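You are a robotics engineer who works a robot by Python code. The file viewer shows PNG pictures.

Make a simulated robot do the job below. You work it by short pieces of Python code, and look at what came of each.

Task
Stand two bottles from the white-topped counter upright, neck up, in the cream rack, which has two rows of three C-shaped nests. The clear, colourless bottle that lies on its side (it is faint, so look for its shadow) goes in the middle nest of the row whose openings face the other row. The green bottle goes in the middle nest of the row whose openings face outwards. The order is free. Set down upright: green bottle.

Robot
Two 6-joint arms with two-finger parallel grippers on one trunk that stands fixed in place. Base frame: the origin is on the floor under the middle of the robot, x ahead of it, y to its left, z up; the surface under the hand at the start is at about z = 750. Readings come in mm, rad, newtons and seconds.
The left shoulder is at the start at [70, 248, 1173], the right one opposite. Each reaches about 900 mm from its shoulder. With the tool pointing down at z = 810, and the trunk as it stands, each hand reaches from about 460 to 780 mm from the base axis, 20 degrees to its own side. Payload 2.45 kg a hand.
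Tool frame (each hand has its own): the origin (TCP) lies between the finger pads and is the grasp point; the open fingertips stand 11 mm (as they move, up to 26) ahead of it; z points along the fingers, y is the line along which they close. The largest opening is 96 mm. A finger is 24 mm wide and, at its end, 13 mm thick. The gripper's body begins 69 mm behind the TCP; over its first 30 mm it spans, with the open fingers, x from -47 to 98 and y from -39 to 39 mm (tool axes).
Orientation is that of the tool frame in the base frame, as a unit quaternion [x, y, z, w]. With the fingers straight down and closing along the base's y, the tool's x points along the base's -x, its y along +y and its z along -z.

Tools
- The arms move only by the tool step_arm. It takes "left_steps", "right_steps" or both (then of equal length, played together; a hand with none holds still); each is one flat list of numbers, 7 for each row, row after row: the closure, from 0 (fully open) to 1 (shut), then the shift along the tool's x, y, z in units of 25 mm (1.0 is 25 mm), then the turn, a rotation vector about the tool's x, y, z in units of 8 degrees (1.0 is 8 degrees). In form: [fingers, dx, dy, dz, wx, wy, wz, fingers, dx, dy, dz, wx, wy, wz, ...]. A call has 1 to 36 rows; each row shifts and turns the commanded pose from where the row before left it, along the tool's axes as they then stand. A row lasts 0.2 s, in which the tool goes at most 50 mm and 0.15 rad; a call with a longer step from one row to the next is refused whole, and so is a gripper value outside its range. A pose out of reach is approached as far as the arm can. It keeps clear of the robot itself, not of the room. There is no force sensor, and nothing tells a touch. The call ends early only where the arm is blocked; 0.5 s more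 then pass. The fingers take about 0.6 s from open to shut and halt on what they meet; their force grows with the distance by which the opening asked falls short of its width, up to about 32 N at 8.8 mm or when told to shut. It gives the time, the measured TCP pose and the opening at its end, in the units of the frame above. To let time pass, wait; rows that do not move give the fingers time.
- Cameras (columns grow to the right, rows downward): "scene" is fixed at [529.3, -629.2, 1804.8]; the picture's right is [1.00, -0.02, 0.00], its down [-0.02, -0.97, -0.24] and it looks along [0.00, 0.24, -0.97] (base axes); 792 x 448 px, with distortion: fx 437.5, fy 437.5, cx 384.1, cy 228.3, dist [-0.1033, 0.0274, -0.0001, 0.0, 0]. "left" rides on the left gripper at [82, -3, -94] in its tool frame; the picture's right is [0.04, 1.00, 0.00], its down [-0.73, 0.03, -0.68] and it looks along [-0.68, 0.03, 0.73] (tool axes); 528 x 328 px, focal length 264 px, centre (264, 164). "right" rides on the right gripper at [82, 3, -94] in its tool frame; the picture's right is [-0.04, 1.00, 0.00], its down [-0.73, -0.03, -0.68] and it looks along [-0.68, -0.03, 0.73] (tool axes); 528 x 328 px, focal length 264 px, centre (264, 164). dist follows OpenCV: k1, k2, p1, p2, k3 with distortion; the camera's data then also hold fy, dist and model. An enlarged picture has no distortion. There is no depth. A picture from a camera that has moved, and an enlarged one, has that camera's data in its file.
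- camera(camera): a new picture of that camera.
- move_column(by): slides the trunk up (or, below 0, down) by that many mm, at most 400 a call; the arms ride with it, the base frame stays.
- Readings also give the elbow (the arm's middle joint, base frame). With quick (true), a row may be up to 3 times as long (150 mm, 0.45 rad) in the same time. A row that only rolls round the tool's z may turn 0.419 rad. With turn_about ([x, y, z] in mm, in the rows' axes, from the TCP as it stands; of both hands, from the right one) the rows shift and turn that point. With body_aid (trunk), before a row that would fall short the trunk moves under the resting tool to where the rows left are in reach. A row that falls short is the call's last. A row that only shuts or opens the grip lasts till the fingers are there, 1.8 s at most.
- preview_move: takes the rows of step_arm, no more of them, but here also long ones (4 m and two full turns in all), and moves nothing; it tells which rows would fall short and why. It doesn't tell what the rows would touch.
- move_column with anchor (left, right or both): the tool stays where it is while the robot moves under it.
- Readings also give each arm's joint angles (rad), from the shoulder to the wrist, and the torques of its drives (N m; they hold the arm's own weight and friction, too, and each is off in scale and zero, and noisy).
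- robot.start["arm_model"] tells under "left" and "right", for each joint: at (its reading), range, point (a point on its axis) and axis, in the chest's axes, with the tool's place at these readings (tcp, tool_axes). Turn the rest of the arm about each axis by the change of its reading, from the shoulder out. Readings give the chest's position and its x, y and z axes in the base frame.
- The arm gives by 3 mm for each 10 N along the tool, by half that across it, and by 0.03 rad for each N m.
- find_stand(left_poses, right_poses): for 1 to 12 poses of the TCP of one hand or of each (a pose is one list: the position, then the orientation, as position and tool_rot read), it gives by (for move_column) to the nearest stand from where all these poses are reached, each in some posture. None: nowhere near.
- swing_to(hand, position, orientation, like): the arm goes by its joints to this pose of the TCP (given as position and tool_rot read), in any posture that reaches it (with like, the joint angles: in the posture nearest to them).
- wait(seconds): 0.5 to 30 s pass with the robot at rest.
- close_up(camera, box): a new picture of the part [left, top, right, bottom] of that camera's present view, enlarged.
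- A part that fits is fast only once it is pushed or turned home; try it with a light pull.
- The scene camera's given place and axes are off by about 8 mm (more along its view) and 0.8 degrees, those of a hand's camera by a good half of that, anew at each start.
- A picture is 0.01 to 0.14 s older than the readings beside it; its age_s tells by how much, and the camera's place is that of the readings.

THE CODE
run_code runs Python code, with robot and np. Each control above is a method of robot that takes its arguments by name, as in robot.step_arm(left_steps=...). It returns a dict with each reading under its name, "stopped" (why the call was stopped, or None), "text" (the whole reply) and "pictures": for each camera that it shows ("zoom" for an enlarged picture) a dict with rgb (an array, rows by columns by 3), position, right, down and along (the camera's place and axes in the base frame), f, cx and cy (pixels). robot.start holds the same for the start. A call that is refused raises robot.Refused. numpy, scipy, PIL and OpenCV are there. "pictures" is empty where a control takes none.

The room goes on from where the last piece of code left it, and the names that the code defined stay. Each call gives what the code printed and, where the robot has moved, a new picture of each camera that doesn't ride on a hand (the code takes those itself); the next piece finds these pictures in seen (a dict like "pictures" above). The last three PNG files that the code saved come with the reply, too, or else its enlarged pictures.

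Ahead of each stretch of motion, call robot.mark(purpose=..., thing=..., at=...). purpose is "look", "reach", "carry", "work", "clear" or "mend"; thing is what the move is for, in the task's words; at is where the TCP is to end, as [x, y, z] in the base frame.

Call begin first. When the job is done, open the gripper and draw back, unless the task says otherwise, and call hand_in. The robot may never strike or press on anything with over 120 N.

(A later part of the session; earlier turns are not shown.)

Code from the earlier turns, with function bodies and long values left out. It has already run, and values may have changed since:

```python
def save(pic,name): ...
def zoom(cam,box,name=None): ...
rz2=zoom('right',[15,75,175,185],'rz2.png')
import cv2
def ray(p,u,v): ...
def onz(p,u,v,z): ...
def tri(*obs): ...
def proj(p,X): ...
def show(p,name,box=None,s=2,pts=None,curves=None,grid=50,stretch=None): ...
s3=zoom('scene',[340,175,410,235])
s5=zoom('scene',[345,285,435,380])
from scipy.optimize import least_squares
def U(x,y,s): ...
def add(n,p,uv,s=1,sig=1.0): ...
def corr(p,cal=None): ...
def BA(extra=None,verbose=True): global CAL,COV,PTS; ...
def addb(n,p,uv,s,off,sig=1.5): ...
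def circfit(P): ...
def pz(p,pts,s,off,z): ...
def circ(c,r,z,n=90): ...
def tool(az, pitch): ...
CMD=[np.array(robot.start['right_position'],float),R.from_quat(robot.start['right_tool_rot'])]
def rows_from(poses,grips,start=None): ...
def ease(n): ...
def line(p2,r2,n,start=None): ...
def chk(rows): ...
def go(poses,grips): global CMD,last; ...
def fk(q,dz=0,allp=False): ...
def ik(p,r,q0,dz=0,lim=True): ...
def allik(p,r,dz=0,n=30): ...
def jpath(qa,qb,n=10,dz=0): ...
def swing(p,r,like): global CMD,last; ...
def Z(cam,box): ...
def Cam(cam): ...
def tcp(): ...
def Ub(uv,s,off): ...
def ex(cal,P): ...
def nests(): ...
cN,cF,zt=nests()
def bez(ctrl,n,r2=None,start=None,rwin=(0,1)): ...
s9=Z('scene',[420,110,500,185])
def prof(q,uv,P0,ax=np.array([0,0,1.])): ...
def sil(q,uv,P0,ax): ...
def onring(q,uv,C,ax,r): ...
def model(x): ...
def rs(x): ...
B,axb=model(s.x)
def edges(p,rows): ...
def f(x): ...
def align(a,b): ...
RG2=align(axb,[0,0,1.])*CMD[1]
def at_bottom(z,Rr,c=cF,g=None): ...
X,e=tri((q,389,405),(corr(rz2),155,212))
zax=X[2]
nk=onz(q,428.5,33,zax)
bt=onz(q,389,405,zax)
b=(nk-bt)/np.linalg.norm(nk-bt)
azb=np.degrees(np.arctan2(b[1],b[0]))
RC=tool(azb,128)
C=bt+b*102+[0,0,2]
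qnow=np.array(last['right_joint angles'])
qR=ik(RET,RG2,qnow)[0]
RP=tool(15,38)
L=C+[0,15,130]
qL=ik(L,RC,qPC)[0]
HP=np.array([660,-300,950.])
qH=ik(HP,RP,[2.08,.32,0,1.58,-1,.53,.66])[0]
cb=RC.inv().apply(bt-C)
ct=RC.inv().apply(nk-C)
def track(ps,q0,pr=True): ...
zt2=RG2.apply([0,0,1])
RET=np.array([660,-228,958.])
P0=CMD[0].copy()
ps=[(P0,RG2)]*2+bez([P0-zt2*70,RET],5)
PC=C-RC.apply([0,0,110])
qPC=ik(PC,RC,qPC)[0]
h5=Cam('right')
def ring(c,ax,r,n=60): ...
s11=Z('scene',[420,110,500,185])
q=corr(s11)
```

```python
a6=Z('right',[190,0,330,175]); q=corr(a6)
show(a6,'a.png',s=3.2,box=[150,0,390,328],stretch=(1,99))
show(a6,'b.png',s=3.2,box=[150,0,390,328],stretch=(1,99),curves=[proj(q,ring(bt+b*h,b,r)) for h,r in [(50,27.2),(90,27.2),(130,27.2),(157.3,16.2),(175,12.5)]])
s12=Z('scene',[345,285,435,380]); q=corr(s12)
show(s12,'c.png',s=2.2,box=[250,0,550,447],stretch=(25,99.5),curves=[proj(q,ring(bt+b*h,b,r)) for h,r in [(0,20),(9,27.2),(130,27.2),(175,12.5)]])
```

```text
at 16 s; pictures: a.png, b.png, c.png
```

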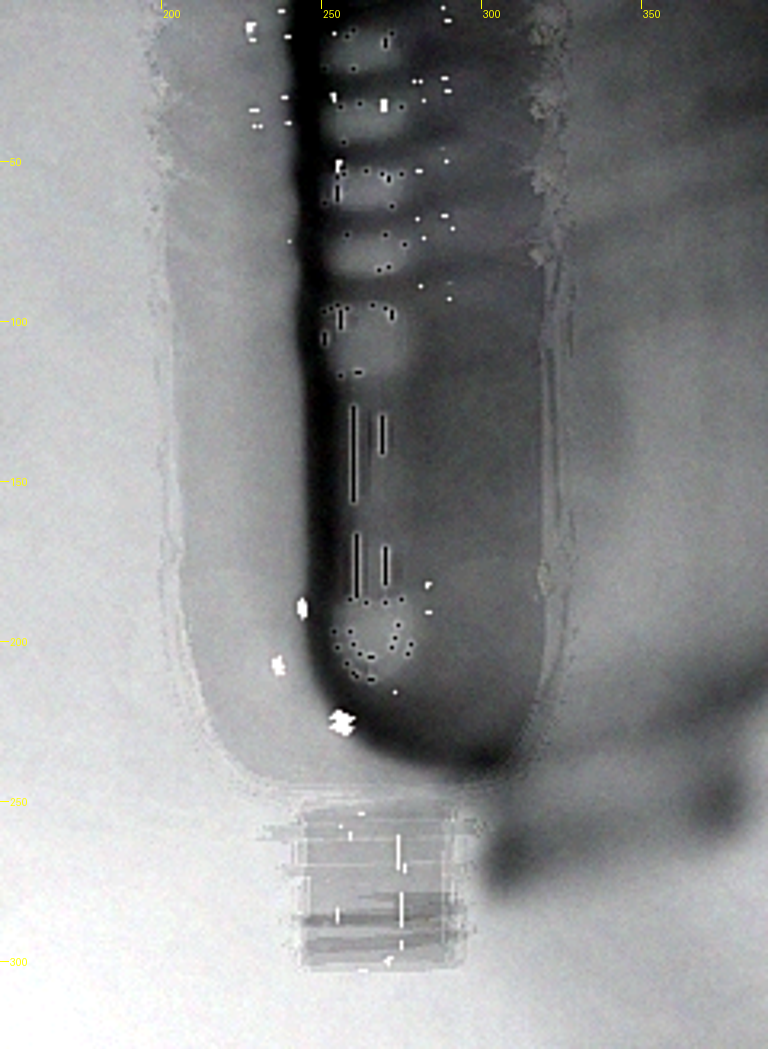

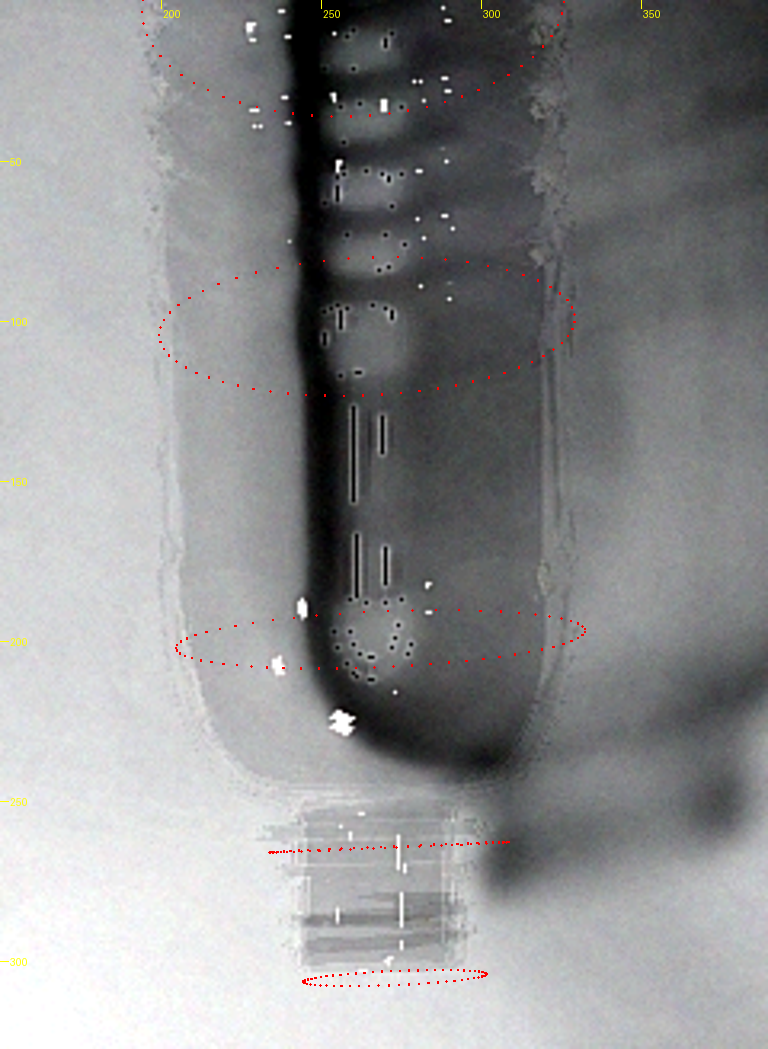

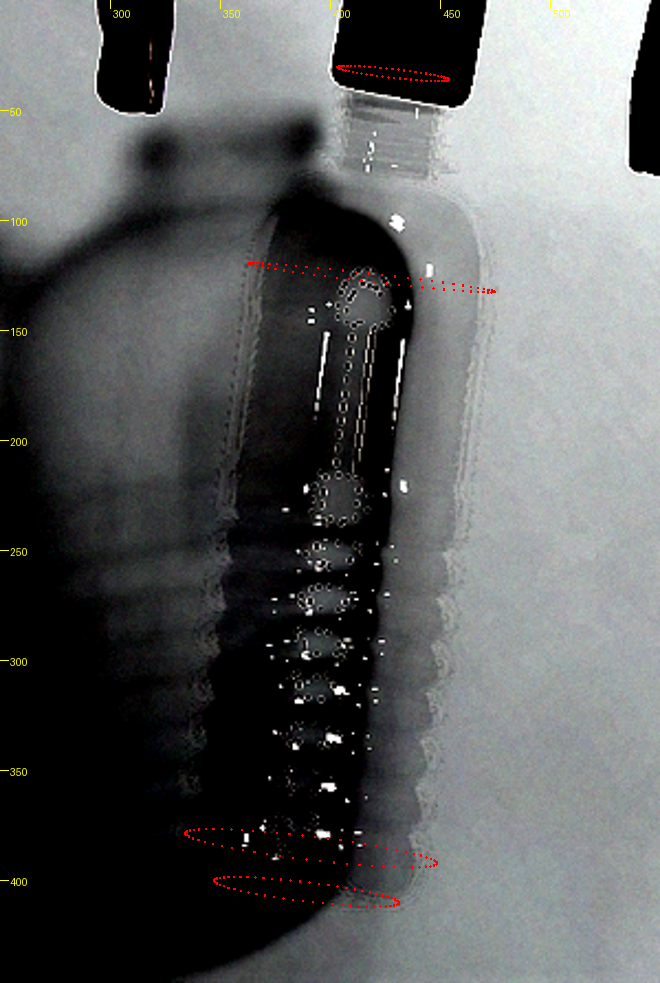

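```python
q=corr(a6)
mids=[onz(q,*Ub(uv,3.2,(150,0)),787.3) for uv in [(362,15),(367,330),(369,570),(381,968)]]
print(np.array(mids)); d=mids[-1]-mids[0]; print(np.degrees(np.arctan2(d[1],d[0])))
azb=81.2; b=np.array([np.cos(np.radians(azb)),np.sin(np.radians(azb)),0]); nk=mids[-1]*[1,1,1]; nk[1]=(nk[1]-551.0)/2; nk[0]-=0.5
bt=nk-b*175; C=bt+b*102+[0,0,1.0]; RC=tool(azb,128); print(C)
robot.mark(purpose='reach',thing='clear bottle',at=[float(v) for v in C])
ps=line(C,RC,6)
go(ps+[(C,RC)]*2,[0,0,0,0.05,0.1,0.15,0.15,0.52])
VIEW=6
h6=Cam('right'); q=corr(h6)
show(h6,'a.png',s=2,curves=[proj(q,ring(bt+b*h,b,r)) for h,r in [(50,27.2),(157.3,16.2),(175,12.5)]])
a7=Z('right',[170,0,350,300]); show(a7,'b.png',s=3.2,box=[150,0,380,328],stretch=(30,99))
s13=Z('scene',[345,285,435,380]); q=corr(s13)
show(s13,'c.png',s=2.2,box=[250,0,550,447],stretch=(35,99.5),curves=[proj(q,ring(bt+b*h,b,r)) for h,r in [(0,20),(9,27.2)]])
```

```text
[[ 551.15  -675.272  787.3  ]
 [ 557.757 -636.071  787.3  ]
 [ 563.168 -605.419  787.3  ]
 [ 571.27  -552.719  787.3  ]]
80.67687129898674
[ 559.602 -624.     788.3  ]
(8, np.float64(22.7), np.float64(0.003))
stopped None pos [ 558.9 -624.1  789.7] err [-0.7 -0.1  1.4] rot err [-0.003  0.003  0.001] width 51.3
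q [1.761, 0.501, 0.0, 1.196, -1.274, -0.747, -0.85] tau [21.59, -2.93, -1.21, -4.69, -0.41, -0.44, 0.15] chest [4.8, -0.9, 1173.6]
at 18 s; pictures: scene, a.png, b.png, c.png
```

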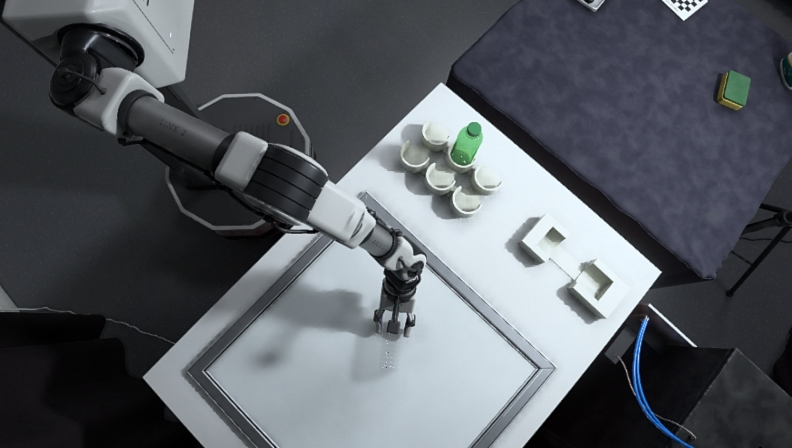

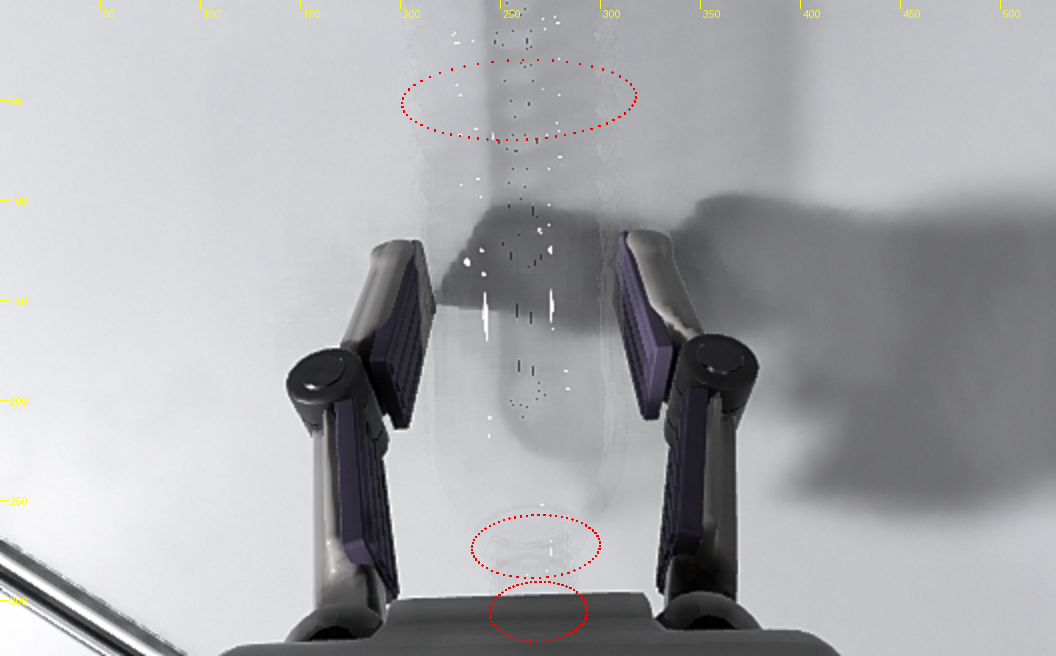

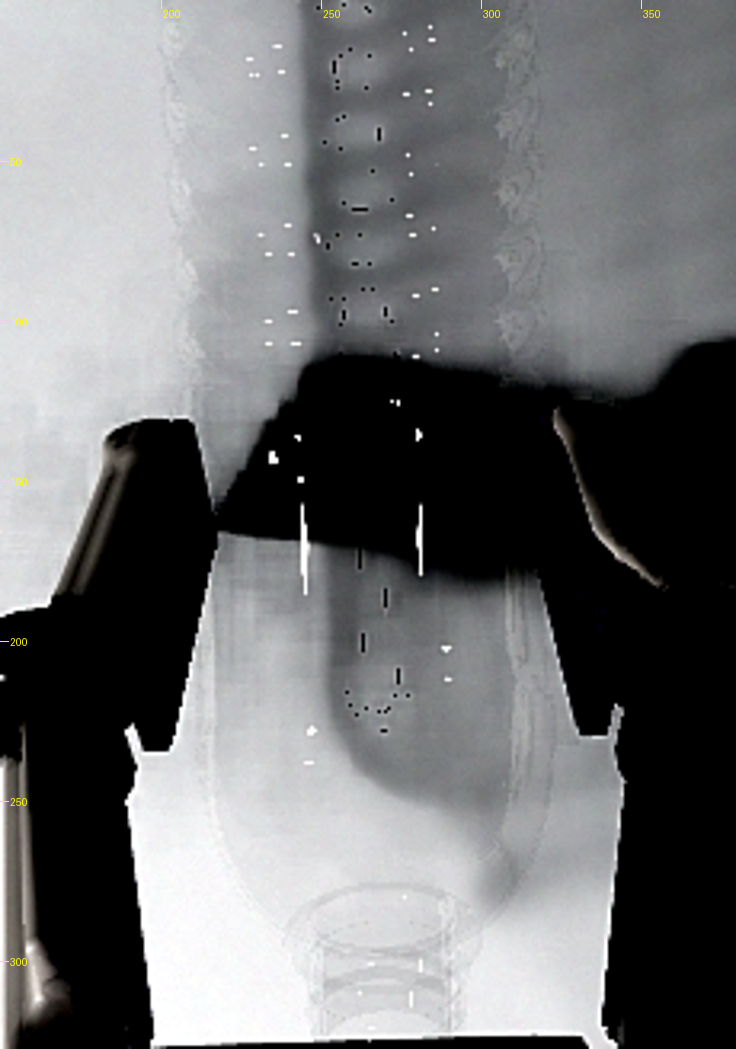

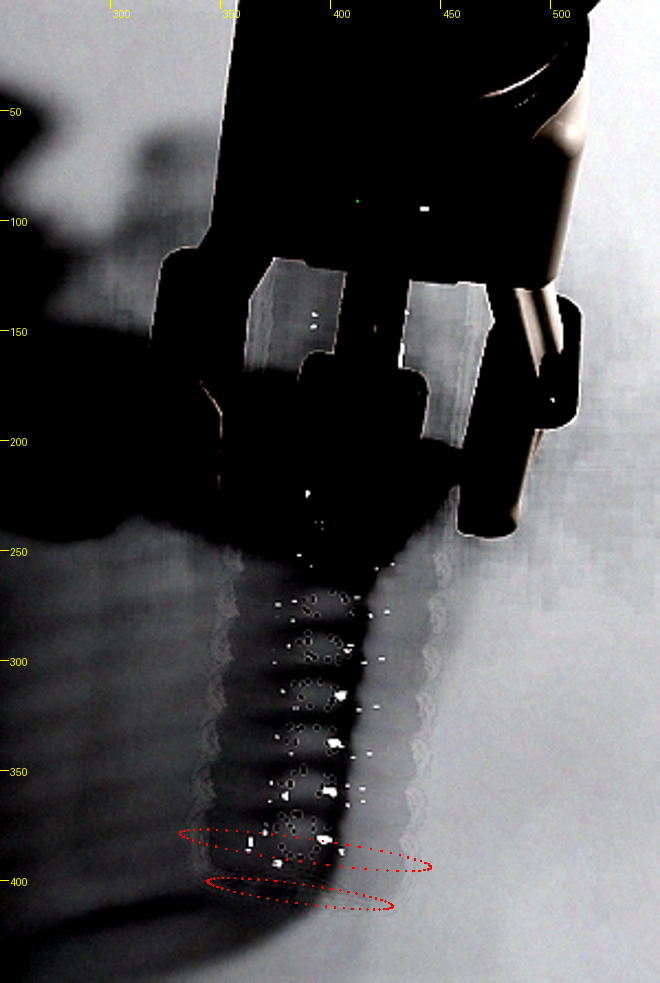

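```python
Pc,Rc=tcp(); cbot=Rc.inv().apply(bt-Pc); cax=Rc.inv().apply(b); print(cbot,cax)
RP=tool(15,38); RP=align(RP.apply(cax),[0,0,1.])*RP
qnow=np.array(last['right_joint angles'])
L=C+[5,40,165]; qL=ik(L,RC,qnow)[0]
HP=np.r_[cN,845.]-RP.apply(cbot); qH=ik(HP,RP,qH)[0]; print(L,HP,qL,qH)
for s in np.linspace(0,1,11):
    p,r=fk(qL+(qH-qL)*s); B_=p+r.apply(cbot); a_=r.apply(cax); low=B_[2]-27*np.sqrt(max(0,1-a_[2]**2))
    dmin=min(np.linalg.norm((B_+a_*h)[:2]-cF) for h in range(0,176,10))
    print(round(s,1),np.round(p),'bottom',np.round(B_),'low',round(low),'to green',round(dmin-55),'cam',np.round(p+r.apply([100,0,-80])))
ps=bez([C+[0,0,70],L],7); print(robot.preview_move(right_steps=rows_from(ps,[.52]*7))['text'])
```

```text
[78.551 -0.544 64.79 ] [-0.786 -0.001 -0.618]
[ 564.602 -584.     953.3  ] [ 681.806 -277.159  946.794] [ 2.166  0.491  0.     1.442 -1.264 -0.961 -0.918] [ 2.175  0.22   0.     1.829 -0.514  0.551  0.065]
0.0 [ 565. -584.  953.] bottom [ 550. -685.  951.] low 924 to green 283 cam [ 560. -613. 1078.]
0.1 [ 581. -547.  934.] bottom [ 564. -646.  917.] low 890 to green 243 cam [ 558. -591. 1052.]
0.2 [ 596. -509.  919.] bottom [ 577. -604.  888.] low 862 to green 204 cam [ 556. -565. 1027.]
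0.3 [ 610. -471.  909.] bottom [ 590. -560.  863.] low 839 to green 166 cam [ 554. -537. 1003.]
0.4 [ 624. -434.  903.] bottom [ 602. -515.  844.] low 822 to green 132 cam [ 553. -506.  981.]
0.5 [ 636. -399.  902.] bottom [ 615. -469.  830.] low 811 to green 102 cam [ 551. -474.  962.]
0.6 [ 647. -367.  904.] bottom [ 628. -424.  822.] low 806 to green 76 cam [ 551. -440.  946.]
0.7 [ 658. -338.  911.] bottom [ 642. -381.  820.] low 807 to green 55 cam [ 552. -406.  933.]
0.8 [ 667. -313.  920.] bottom [ 656. -342.  823.] low 815 to green 40 cam [ 554. -373.  924.]
0.9 [ 675. -293.  932.] bottom [ 670. -307.  832.] low 827 to green 30 cam [ 557. -340.  919.]
1.0 [ 682. -277.  947.] bottom [ 684. -277.  845.] low 845 to green 24 cam [ 561. -309.  918.]
every row is in reach
at 18 s; pictures: scene
```

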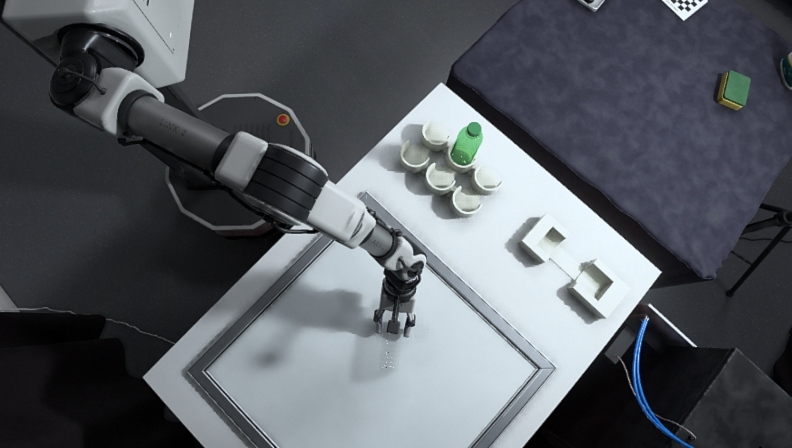

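```python
robot.mark(purpose='carry',thing='clear bottle',at=[float(v) for v in np.r_[cN,754.2]-RP.apply(cbot)])
go(ps,.52)
VIEW=7
Pn,Rn=tcp(); bb=Pn+Rn.apply(cbot); ax=Rn.apply(cax)
a8=Z('right',[205,215,325,305]); q=corr(a8)
show(a8,'a.png',s=2,stretch=(15,99.5),curves=[proj(q,ring(bb+ax*h,ax,r)) for h,r in [(156,16.0),(175,12)]])
h7=Cam('right'); show(h7,'b.png',s=2)
```

```text
(7, np.float64(30.4), np.float64(0.0))
stopped None pos [ 565.1 -583.4  953.7] err [0.5 0.6 0.4] rot err [-0.001  0.004  0.001] width 51.3
q [2.185, 0.496, 0.0, 1.468, -1.281, -0.965, -0.902] tau [21.01, -8.24, -1.37, -5.9, -0.79, -0.59, 0.15] chest [4.8, -1.0, 1173.6]
at 20 s; pictures: scene, a.png, b.png
```

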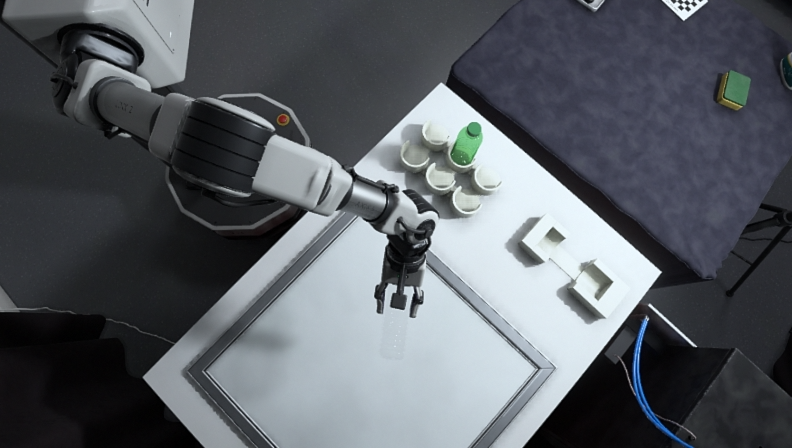

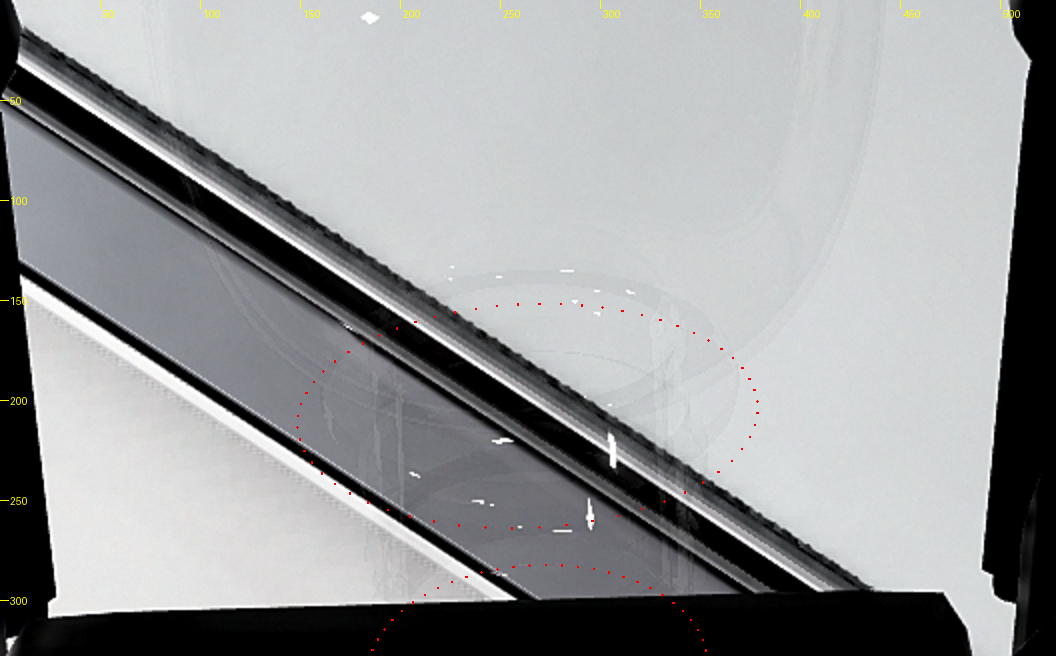

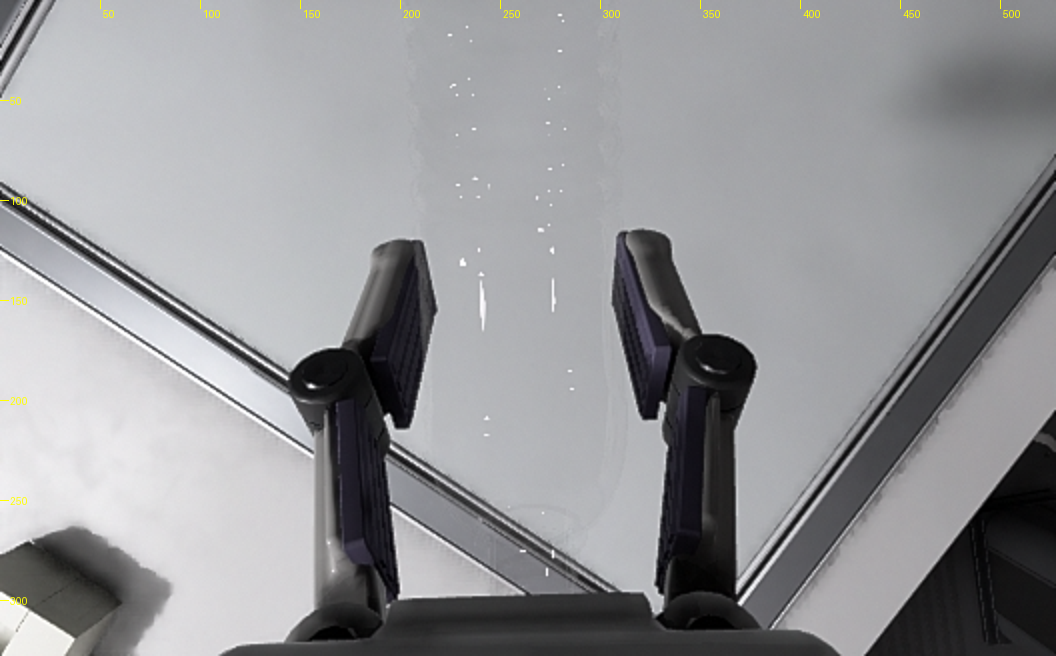

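```python
HP=np.r_[cN+[-10,-10],842.]-RP.apply(cbot); qH=ik(HP,RP,qH)[0]
swing(HP,RP,qH)
VIEW=8
Pn,Rn=tcp(); bb=Pn+Rn.apply(cbot); ax=Rn.apply(cax); print(bb,ax)
h8=Cam('right'); show(h8,'a.png',s=2)
a9=Z('right',[205,215,325,305]); show(a9,'b.png',s=2,stretch=(1,99))
s14=Z('scene',[400,115,480,195]); q=corr(s14)
show(s14,'c.png',s=2.4,box=[170,0,630,447],curves=[proj(q,ring(bb+ax*h,ax,r)) for h,r in [(9,27),(175,12)]])
```

```text
Traceback (most recent call last):
  File "code32", line 3, in <module>
    swing(HP,RP,qH)
    ~~~~~^^^^^^^^^^
  File "code13", line 7, in swing
    last=robot.swing_to(hand='right',position=[float(v) for v in p],orientation=[float(v) for v in r.as_quat()],like=[float(v) for v in like])
Refused: it found no way there; nothing moved
at 20 s; pictures: scene
```

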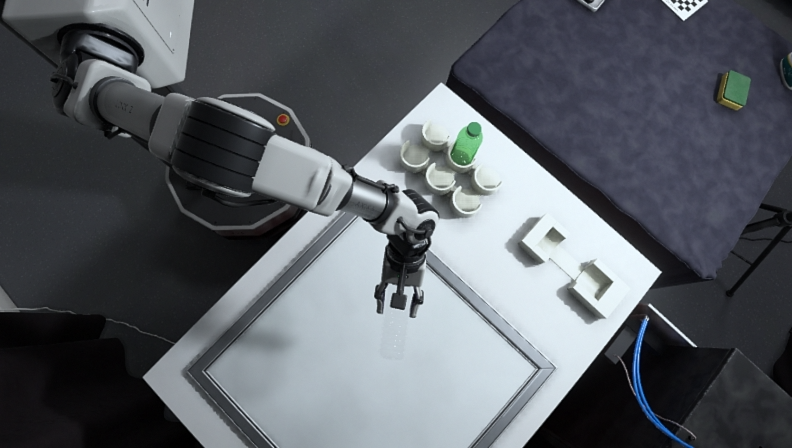

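```python
qnow=np.array(last['right_joint angles']); print(fk(qnow)[0],last['right_position'])
def sag(qa,qb):
    zs=[fk(qa+(qb-qa)*s)[0][2] for s in np.linspace(0,1,21)]; return round(min(zs[0],zs[-1])-min(zs),1),round(min(zs))
qL=ik(CMD[0],CMD[1],qnow)[0]
print(HP,qH,sag(qL,qH))
for dz in (0,15,30,50):
    q_=ik(HP+[0,0,dz],RP,qH)[0]; print(dz,sag(qL,q_))
# rows along a path whose wrist goes straight through
def wrist_path(qa,qb,pa,pb,n,lift=0):
    out=[]; qs=[]
    for s in ease(n):
        qw=qa+(qb-qa)*s; tgt=pa+(pb-pa)*s+[0,0,lift*4*s*(1-s)]
        def f(x):
            q=qw.copy(); q[[0,1,3]]=x; return fk(q)[0]-tgt
        x=least_squares(f,qw[[0,1,3]]).x; q=qw.copy(); q[[0,1,3]]=x; out.append(fk(q)); qs.append(q)
    return out,qs
ps,qs=wrist_path(qL,qH,CMD[0],HP,22)
rows=rows_from(ps,[.52]*len(ps)); print(chk(rows)); print(robot.preview_move(right_steps=rows)['text'])
print(np.round(qs,2))
```

```text
[ 560.494 -582.524  957.029] [565.1, -583.4, 953.7]
[ 671.806 -287.159  943.794] [ 2.18   0.259  0.     1.858 -0.515  0.566  0.023] (np.float64(45.5), 898)
0 (np.float64(45.5), 898)
15 (np.float64(47.4), 906)
30 (np.float64(40.1), 913)
50 (np.float64(31.1), 922)
(22, np.float64(17.9), np.float64(0.12))
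every row is in reach
[[ 2.19  0.5   0.    1.46 -1.25 -0.92 -0.89]
 [ 2.21  0.5   0.    1.48 -1.22 -0.87 -0.86]
 [ 2.23  0.51  0.    1.51 -1.19 -0.82 -0.83]
 [ 2.25  0.52  0.    1.53 -1.16 -0.76 -0.79]
 [ 2.28  0.53  0.    1.56 -1.13 -0.69 -0.75]
 [ 2.3   0.54  0.    1.59 -1.09 -0.61 -0.7 ]
 [ 2.31  0.55  0.    1.61 -1.06 -0.54 -0.66]
 [ 2.32  0.56  0.    1.64 -1.02 -0.45 -0.61]
 [ 2.33  0.56  0.    1.67 -0.97 -0.37 -0.55]
 [ 2.33  0.56  0.    1.69 -0.93 -0.28 -0.5 ]
 [ 2.33  0.55  0.    1.72 -0.89 -0.2  -0.45]
 [ 2.32  0.54  0.    1.74 -0.85 -0.11 -0.39]
 [ 2.31  0.52  0.    1.76 -0.81 -0.02 -0.34]
 [ 2.3   0.49  0.    1.78 -0.76  0.06 -0.29]
 [ 2.28  0.47  0.    1.8  -0.72  0.14 -0.24]
 [ 2.27  0.43  0.    1.82 -0.69  0.22 -0.19]
 [ 2.25  0.4   0.    1.83 -0.65  0.29 -0.15]
 [ 2.23  0.37  0.    1.84 -0.62  0.36 -0.1 ]
 [ 2.22  0.34  0.    1.85 -0.59  0.42 -0.07]
 [ 2.2   0.31  0.    1.85 -0.56  0.48 -0.03]
 [ 2.19  0.28  0.    1.86 -0.53  0.53 -0.  ]
 [ 2.18  0.26  0.    1.86 -0.52  0.57  0.02]]
at 20 s; pictures: scene
```

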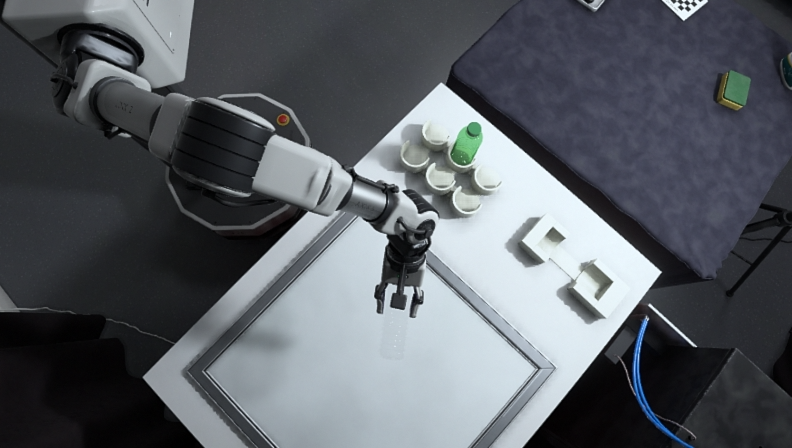

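```python
HV=np.r_[cN,812.]-RP.apply(cbot); qV=ik(HV,RP,qH)[0]
n=20
pp=bez([CMD[0]+[30,110,5],HV+[-25,-60,50],HV+[0,0,35],HV],n)
ps=[];qs=[]
for s,(tgt,_) in zip(ease(n),pp):
    u=min(1,s/0.97); qw=qL+(qV-qL)*u
    def f(x):
        q=qw.copy(); q[[0,1,3]]=x; return fk(q)[0]-tgt
    x=least_squares(f,qw[[0,1,3]]).x; q=qw.copy(); q[[0,1,3]]=x; ps.append(fk(q)); qs.append(q)
ps[-1]=(HV,RP)
for (p,r),q in zip(ps,qs):
    B_=p+r.apply(cbot); a_=r.apply(cax); low=B_[2]-27*np.sqrt(max(0,1-a_[2]**2))
    dmin=min(np.linalg.norm((B_+a_*h)[:2]-cF) for h in range(0,176,10))
    print(np.round(p),'bottom',np.round(B_),'low',round(low),'green',round(dmin-55),np.round(q[4:],2))
rows=rows_from(ps,[.52]*len(ps)); print(chk(rows)); print(robot.preview_move(right_steps=rows)['text'])
```

```text
[ 567. -574.  954.] bottom [ 551. -675.  945.] low 918 green 273 [-1.24 -0.92 -0.89]
[ 571. -563.  954.] bottom [ 553. -662.  938.] low 912 green 261 [-1.21 -0.86 -0.85]
[ 575. -549.  955.] bottom [ 555. -646.  931.] low 904 green 248 [-1.18 -0.79 -0.81]
[ 580. -534.  955.] bottom [ 559. -628.  922.] low 896 green 233 [-1.14 -0.72 -0.77]
[ 586. -517.  956.] bottom [ 564. -607.  913.] low 888 green 218 [-1.1  -0.63 -0.72]
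[ 592. -499.  957.] bottom [ 570. -583.  903.] low 880 green 202 [-1.06 -0.55 -0.66]
[ 599. -481.  957.] bottom [ 576. -557.  894.] low 873 green 186 [-1.02 -0.45 -0.6 ]
[ 606. -461.  957.] bottom [ 584. -530.  886.] low 866 green 170 [-0.97 -0.36 -0.54]
[ 614. -441.  957.] bottom [ 593. -502.  878.] low 861 green 154 [-0.92 -0.26 -0.48]
[ 622. -421.  957.] bottom [ 603. -474.  872.] low 857 green 138 [-0.87 -0.16 -0.42]
[ 630. -401.  957.] bottom [ 612. -446.  867.] low 854 green 123 [-0.82 -0.06 -0.36]
[ 638. -382.  956.] bottom [ 623. -418.  862.] low 851 green 107 [-0.77  0.04 -0.29]
[ 646. -363.  954.] bottom [ 633. -392.  858.] low 849 green 92 [-0.73  0.14 -0.23]
[ 653. -344.  952.] bottom [ 644. -367.  854.] low 847 green 77 [-0.68  0.23 -0.18]
[ 661. -327.  949.] bottom [ 654. -344.  849.] low 844 green 63 [-0.64  0.32 -0.12]
[ 667. -311.  945.] bottom [ 664. -323.  844.] low 841 green 51 [-0.6   0.41 -0.07]
[ 673. -297.  940.] bottom [ 672. -305.  838.] low 836 green 40 [-0.56  0.48 -0.02]
[ 678. -286.  933.] bottom [ 680. -289.  831.] low 830 green 32 [-0.53  0.55  0.02]
[ 681. -279.  923.] bottom [ 684. -278.  822.] low 821 green 25 [-0.5   0.6   0.05]
[ 682. -277.  914.] bottom [ 684. -277.  812.] low 812 green 24 [-0.5   0.6   0.05]
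(20, np.float64(21.5), np.float64(0.137))
every row is in reach
at 20 s; pictures: scene
```

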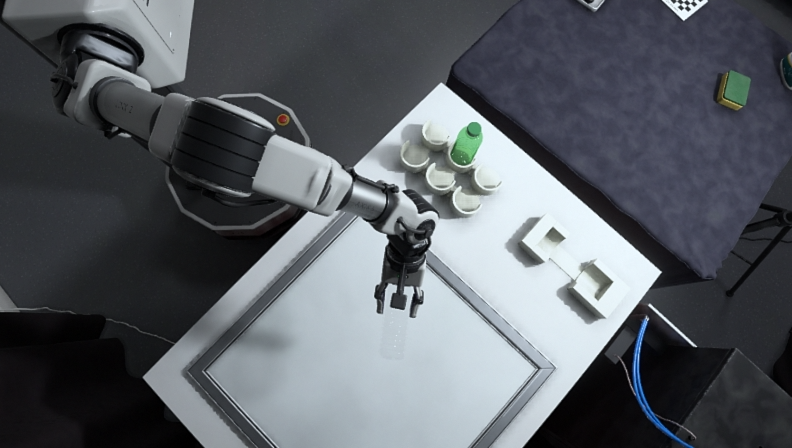

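```python
robot.mark(purpose='carry',thing='clear bottle',at=[float(v) for v in np.r_[cN,754.2]-RP.apply(cbot)])
go(ps,.52)
VIEW=8
Pn,Rn=tcp(); bb=Pn+Rn.apply(cbot); ax=Rn.apply(cax); print(bb,ax,last['time_s'])
h8=Cam('right'); show(h8,'a.png',s=2)
a9=Z('right',[205,215,325,305]); show(a9,'b.png',s=2,stretch=(1,99))
s14=Z('scene',[405,120,485,200]); q=corr(s14)
show(s14,'c.png',s=2.4,box=[170,0,630,447],curves=[proj(q,ring(bb+ax*h,ax,r)) for h,r in [(9,27),(175,12)]])
```

```text
(20, np.float64(21.5), np.float64(0.137))
stopped None pos [ 681.3 -276.5  913.4] err [-0.5  0.7 -0.4] rot err [ 0.002  0.001 -0.003] width 51.3
q [2.105, 0.216, 0.0, 1.819, -0.496, 0.613, 0.042] tau [22.49, -2.49, -1.19, -4.66, -0.08, 1.13, -0.01] chest [5.6, -1.4, 1174.1]
[ 683.66  -276.307  811.603] [ 0.001 -0.002  1.   ] 24.9
at 25 s; pictures: scene, a.png, b.png, c.png
```

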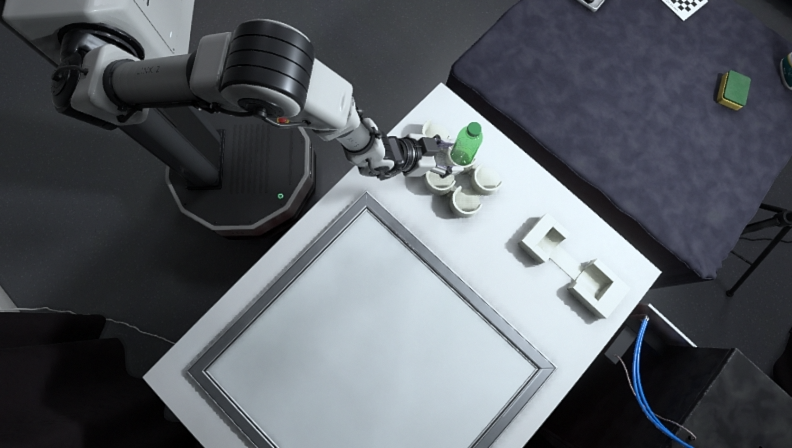

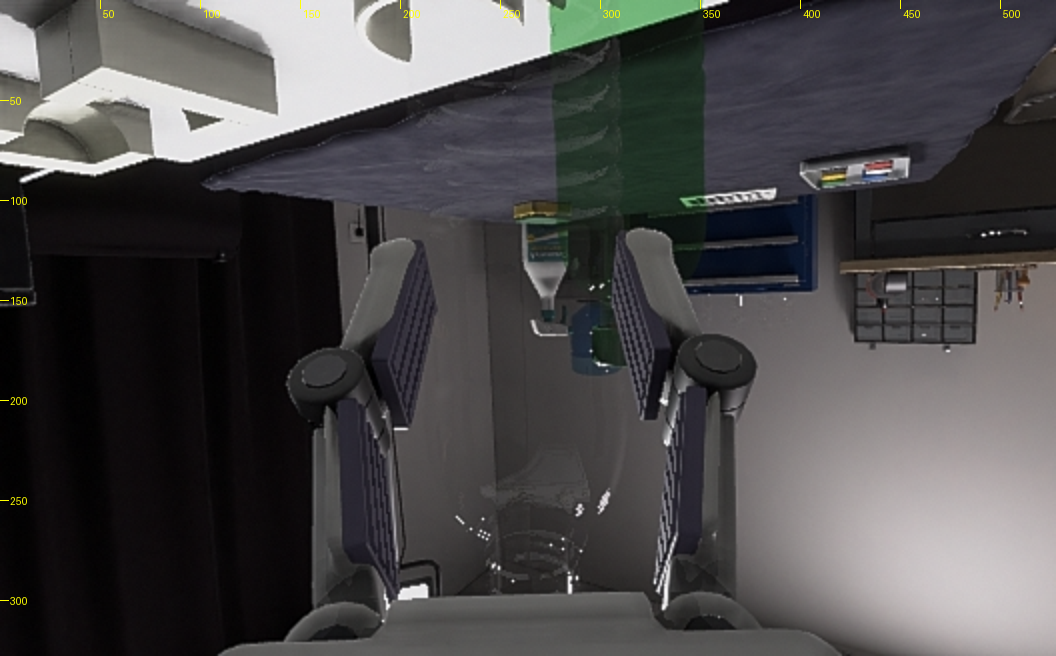

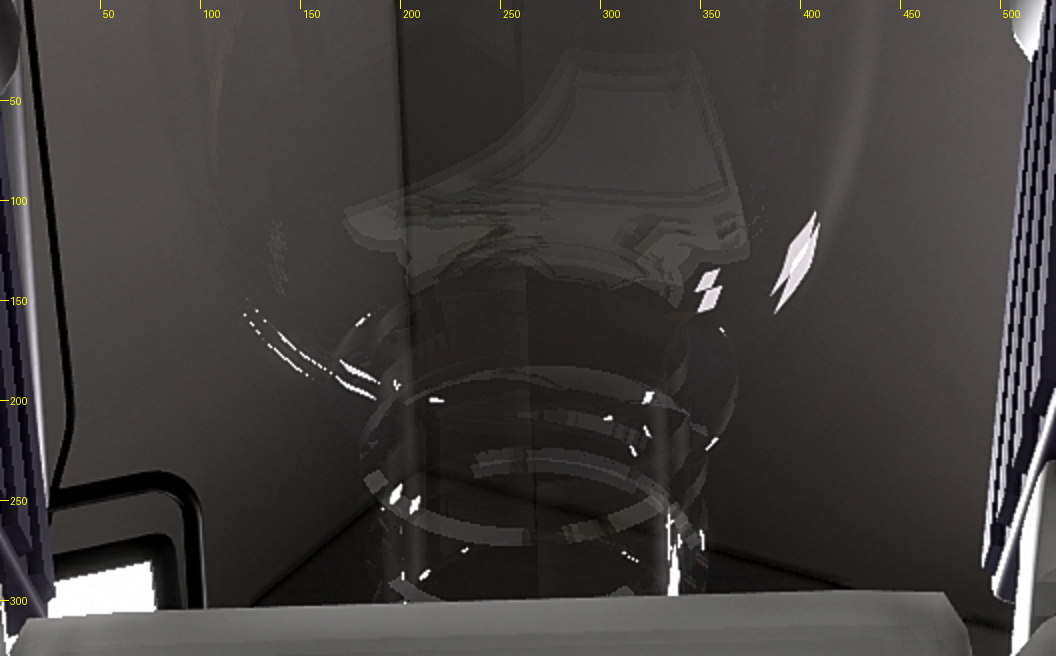

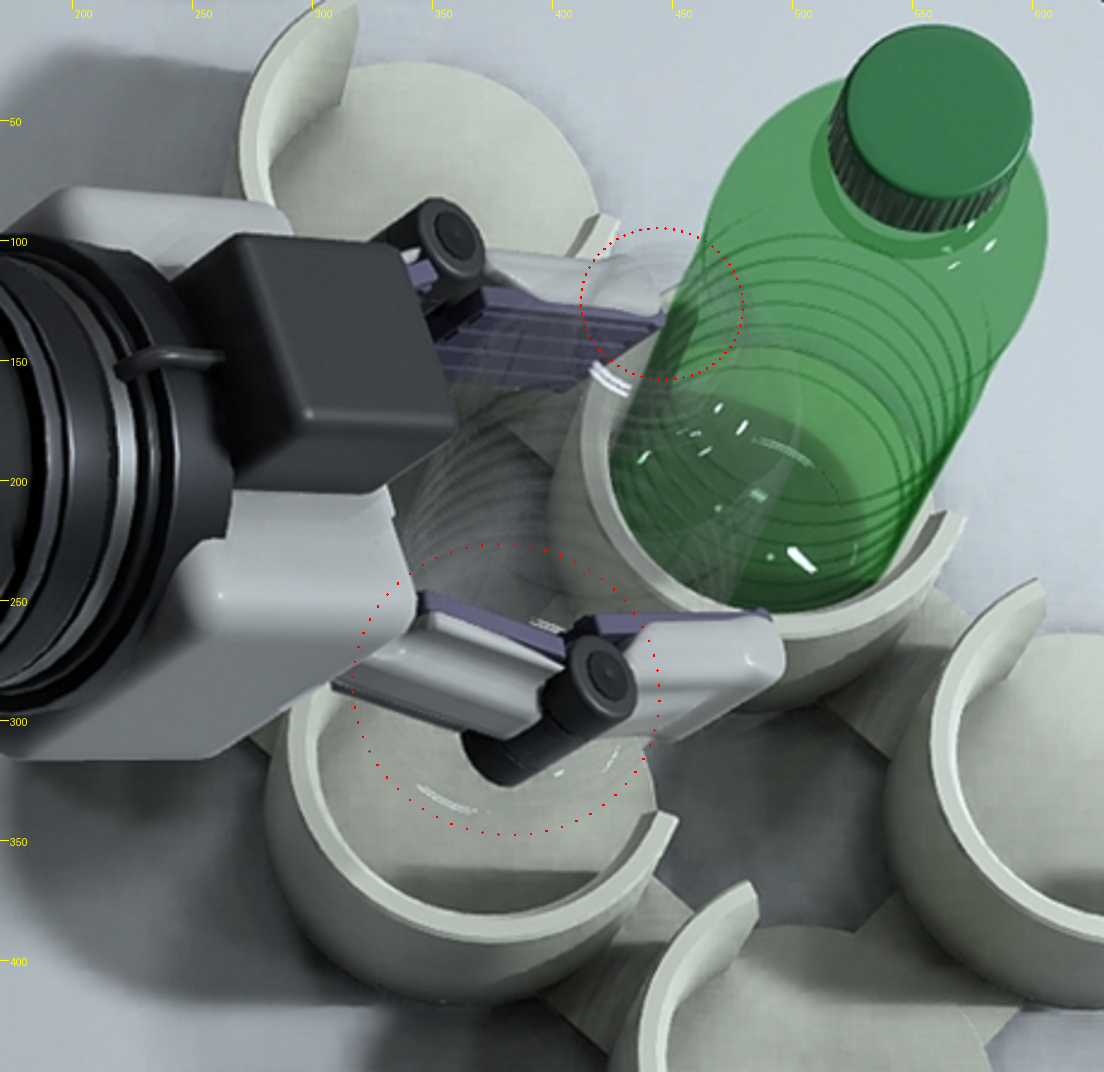

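```python
def remap_to(src,dst):
    H,W=dst['rgb'].shape[:2]; u,v=np.meshgrid(np.arange(W),np.arange(H))
    mu=((u-dst['cx'])/dst['f']*src['f']+src['cx']).astype(np.float32); mv=((v-dst['cy'])/dst['f']*src['f']+src['cy']).astype(np.float32)
    return cv2.remap(src['rgb'],mu,mv,cv2.INTER_LINEAR)
s15=Z('scene',[412,135,472,195]); ref=remap_to(s11,s15).astype(float).mean(2)+5; cur=s15['rgb'].astype(float).mean(2)+5
rat=cv2.GaussianBlur(cur,(0,0),.8)/cv2.GaussianBlur(ref,(0,0),.8); hp=rat-cv2.GaussianBlur(np.clip(rat,.8,1.2),(0,0),12)
D={'rgb':np.repeat(np.clip(128+hp*1800,0,255)[...,None],3,2).astype(np.uint8)}
q=corr(s15)
show(D,'a.png',s=2.4,box=[200,0,600,447])
show(s15,'b.png',s=2.4,box=[200,0,600,447],stretch=(20,99))
show(s15,'c.png',s=2.4,box=[200,0,600,447],stretch=(20,99),curves=[proj(q,ring(bb+ax*h,ax,r)) for h,r in [(9,27),(130,27),(175,12)]])
print('green hover',[X[:2]-B[:2] for X in pz(s9,[(590,695),(706,639)],2.4,(150,0),B[2])])
print('green stand',[X[:2]-np.array([586.4,-339.3]) for X in pz(s3,[(820,420),(914,363),(932,285)],1.5,(0,0),751)])
print('green nest',[X[:2]-cF for X in pz(s14,[(770,557),(780,447)],2.4,(170,0),754.2)])
print('clear',[X[:2]-bb[:2] for X in pz(s14,[(447,800),(559,773),(545,627)],2.4,(170,0),bb[2])])
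```

```text
green hover [array([-13.729, -15.724]), array([ 6.847, -6.   ])]
green stand [array([-13.822, -16.224]), array([ 7.193, -3.829]), array([11.792, 13.836])]
green nest [array([ 5.136, -6.226]), array([ 8.488, 15.884])]
clear [array([-10.214, -17.241]), array([  9.9  , -12.698]), array([ 8.975, 14.69 ])]
at 25 s; pictures: a.png, b.png, c.png
```

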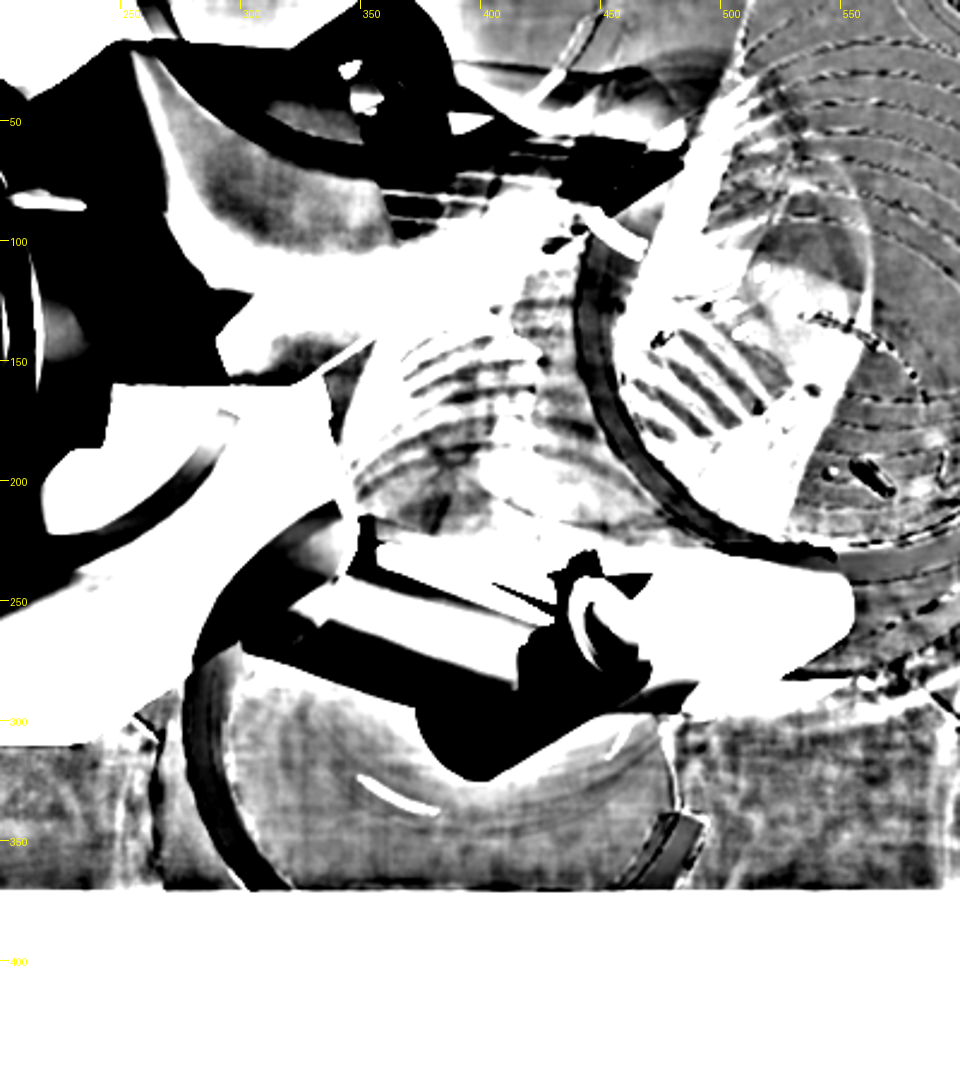

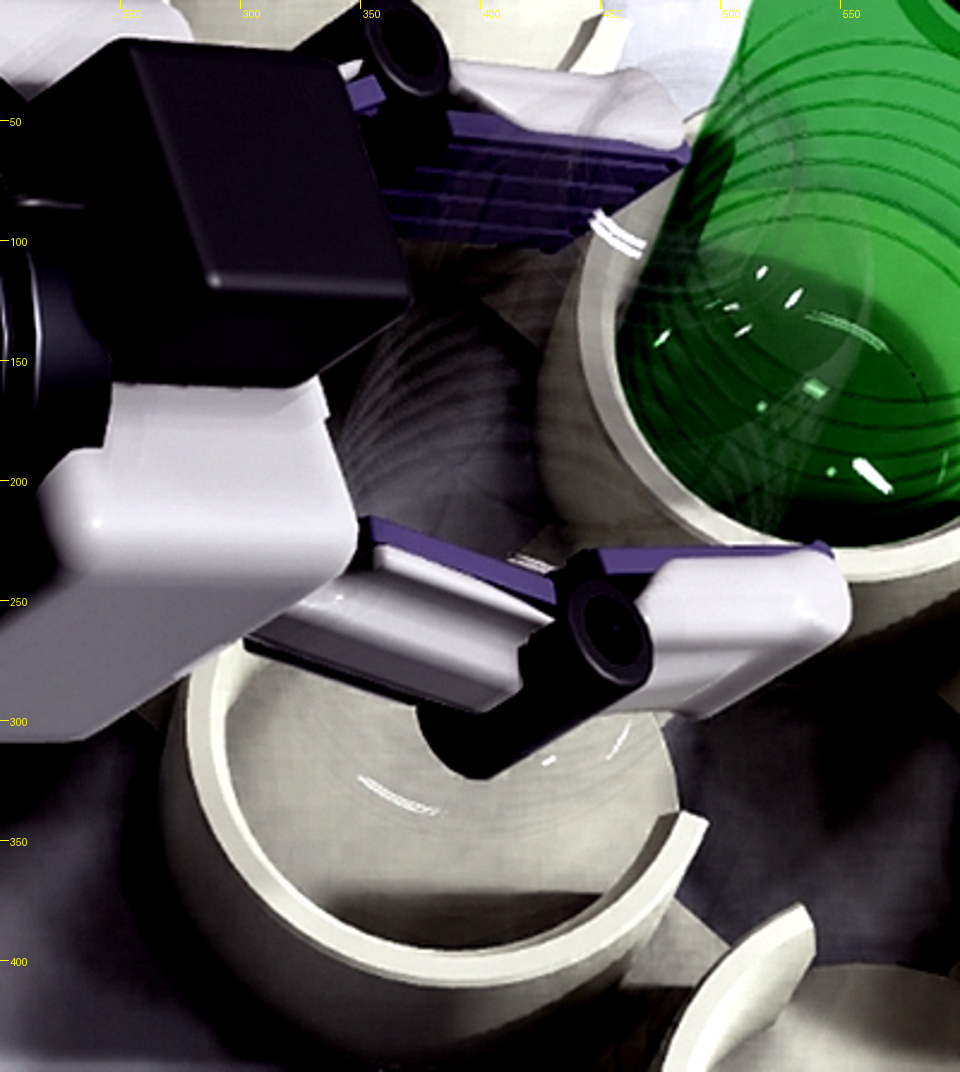

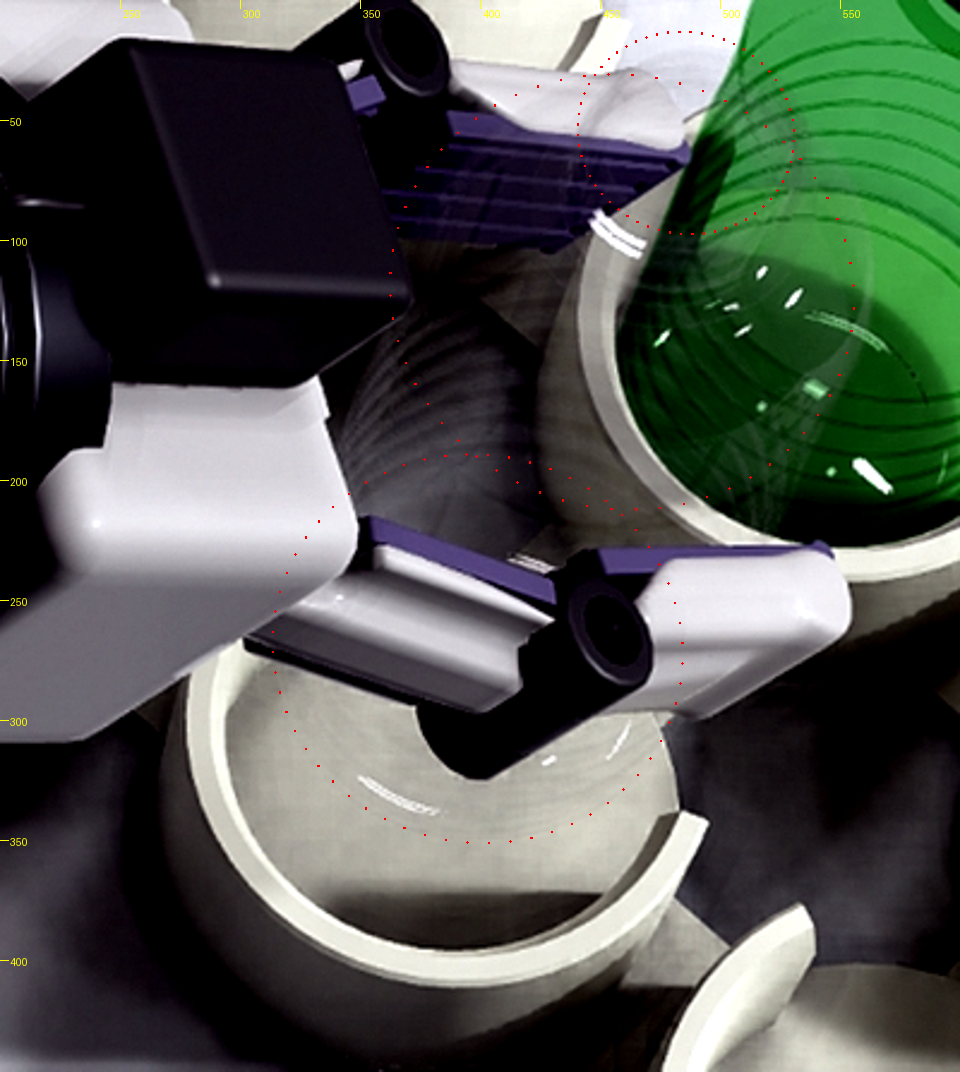

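```python
ps=[at_bottom(z,RP,cN+[0.1,-0.3],cbot) for z in (805,795,784,773,764,758,754.5,753.0)]
robot.mark(purpose='carry',thing='clear bottle',at=[float(v) for v in ps[-1][0]])
go(ps,.52)
VIEW=9
Pn,Rn=tcp(); bb=Pn+Rn.apply(cbot); ax=Rn.apply(cax); print(bb,ax)
a10=Z('right',[205,215,325,305]); show(a10,'b.png',s=2,stretch=(1,99))
s16=Z('scene',[412,135,472,195]); q=corr(s16)
show(s16,'c.png',s=2.4,box=[200,0,600,447],stretch=(5,99),curves=[proj(q,circ(cN,r,z)) for r,z in [(36.3,zt),(12,754.2+175)]])
```

```text
(8, np.float64(11.0), np.float64(0.0))
stopped None pos [ 682.4 -277.8  857.8] err [ 0.5 -0.3  3. ] rot err [-0.001 -0.002  0.   ] width 51.3
q [1.96, 0.202, 0.0, 1.738, -0.48, 0.684, 0.033] tau [18.34, -3.13, -0.96, -2.93, -0.21, 0.14, 0.16] chest [3.2, 0.8, 1174.2]
[ 685.077 -277.923  756.011] [-0.002  0.001  1.   ]
at 27 s; pictures: scene, b.png, c.png
```

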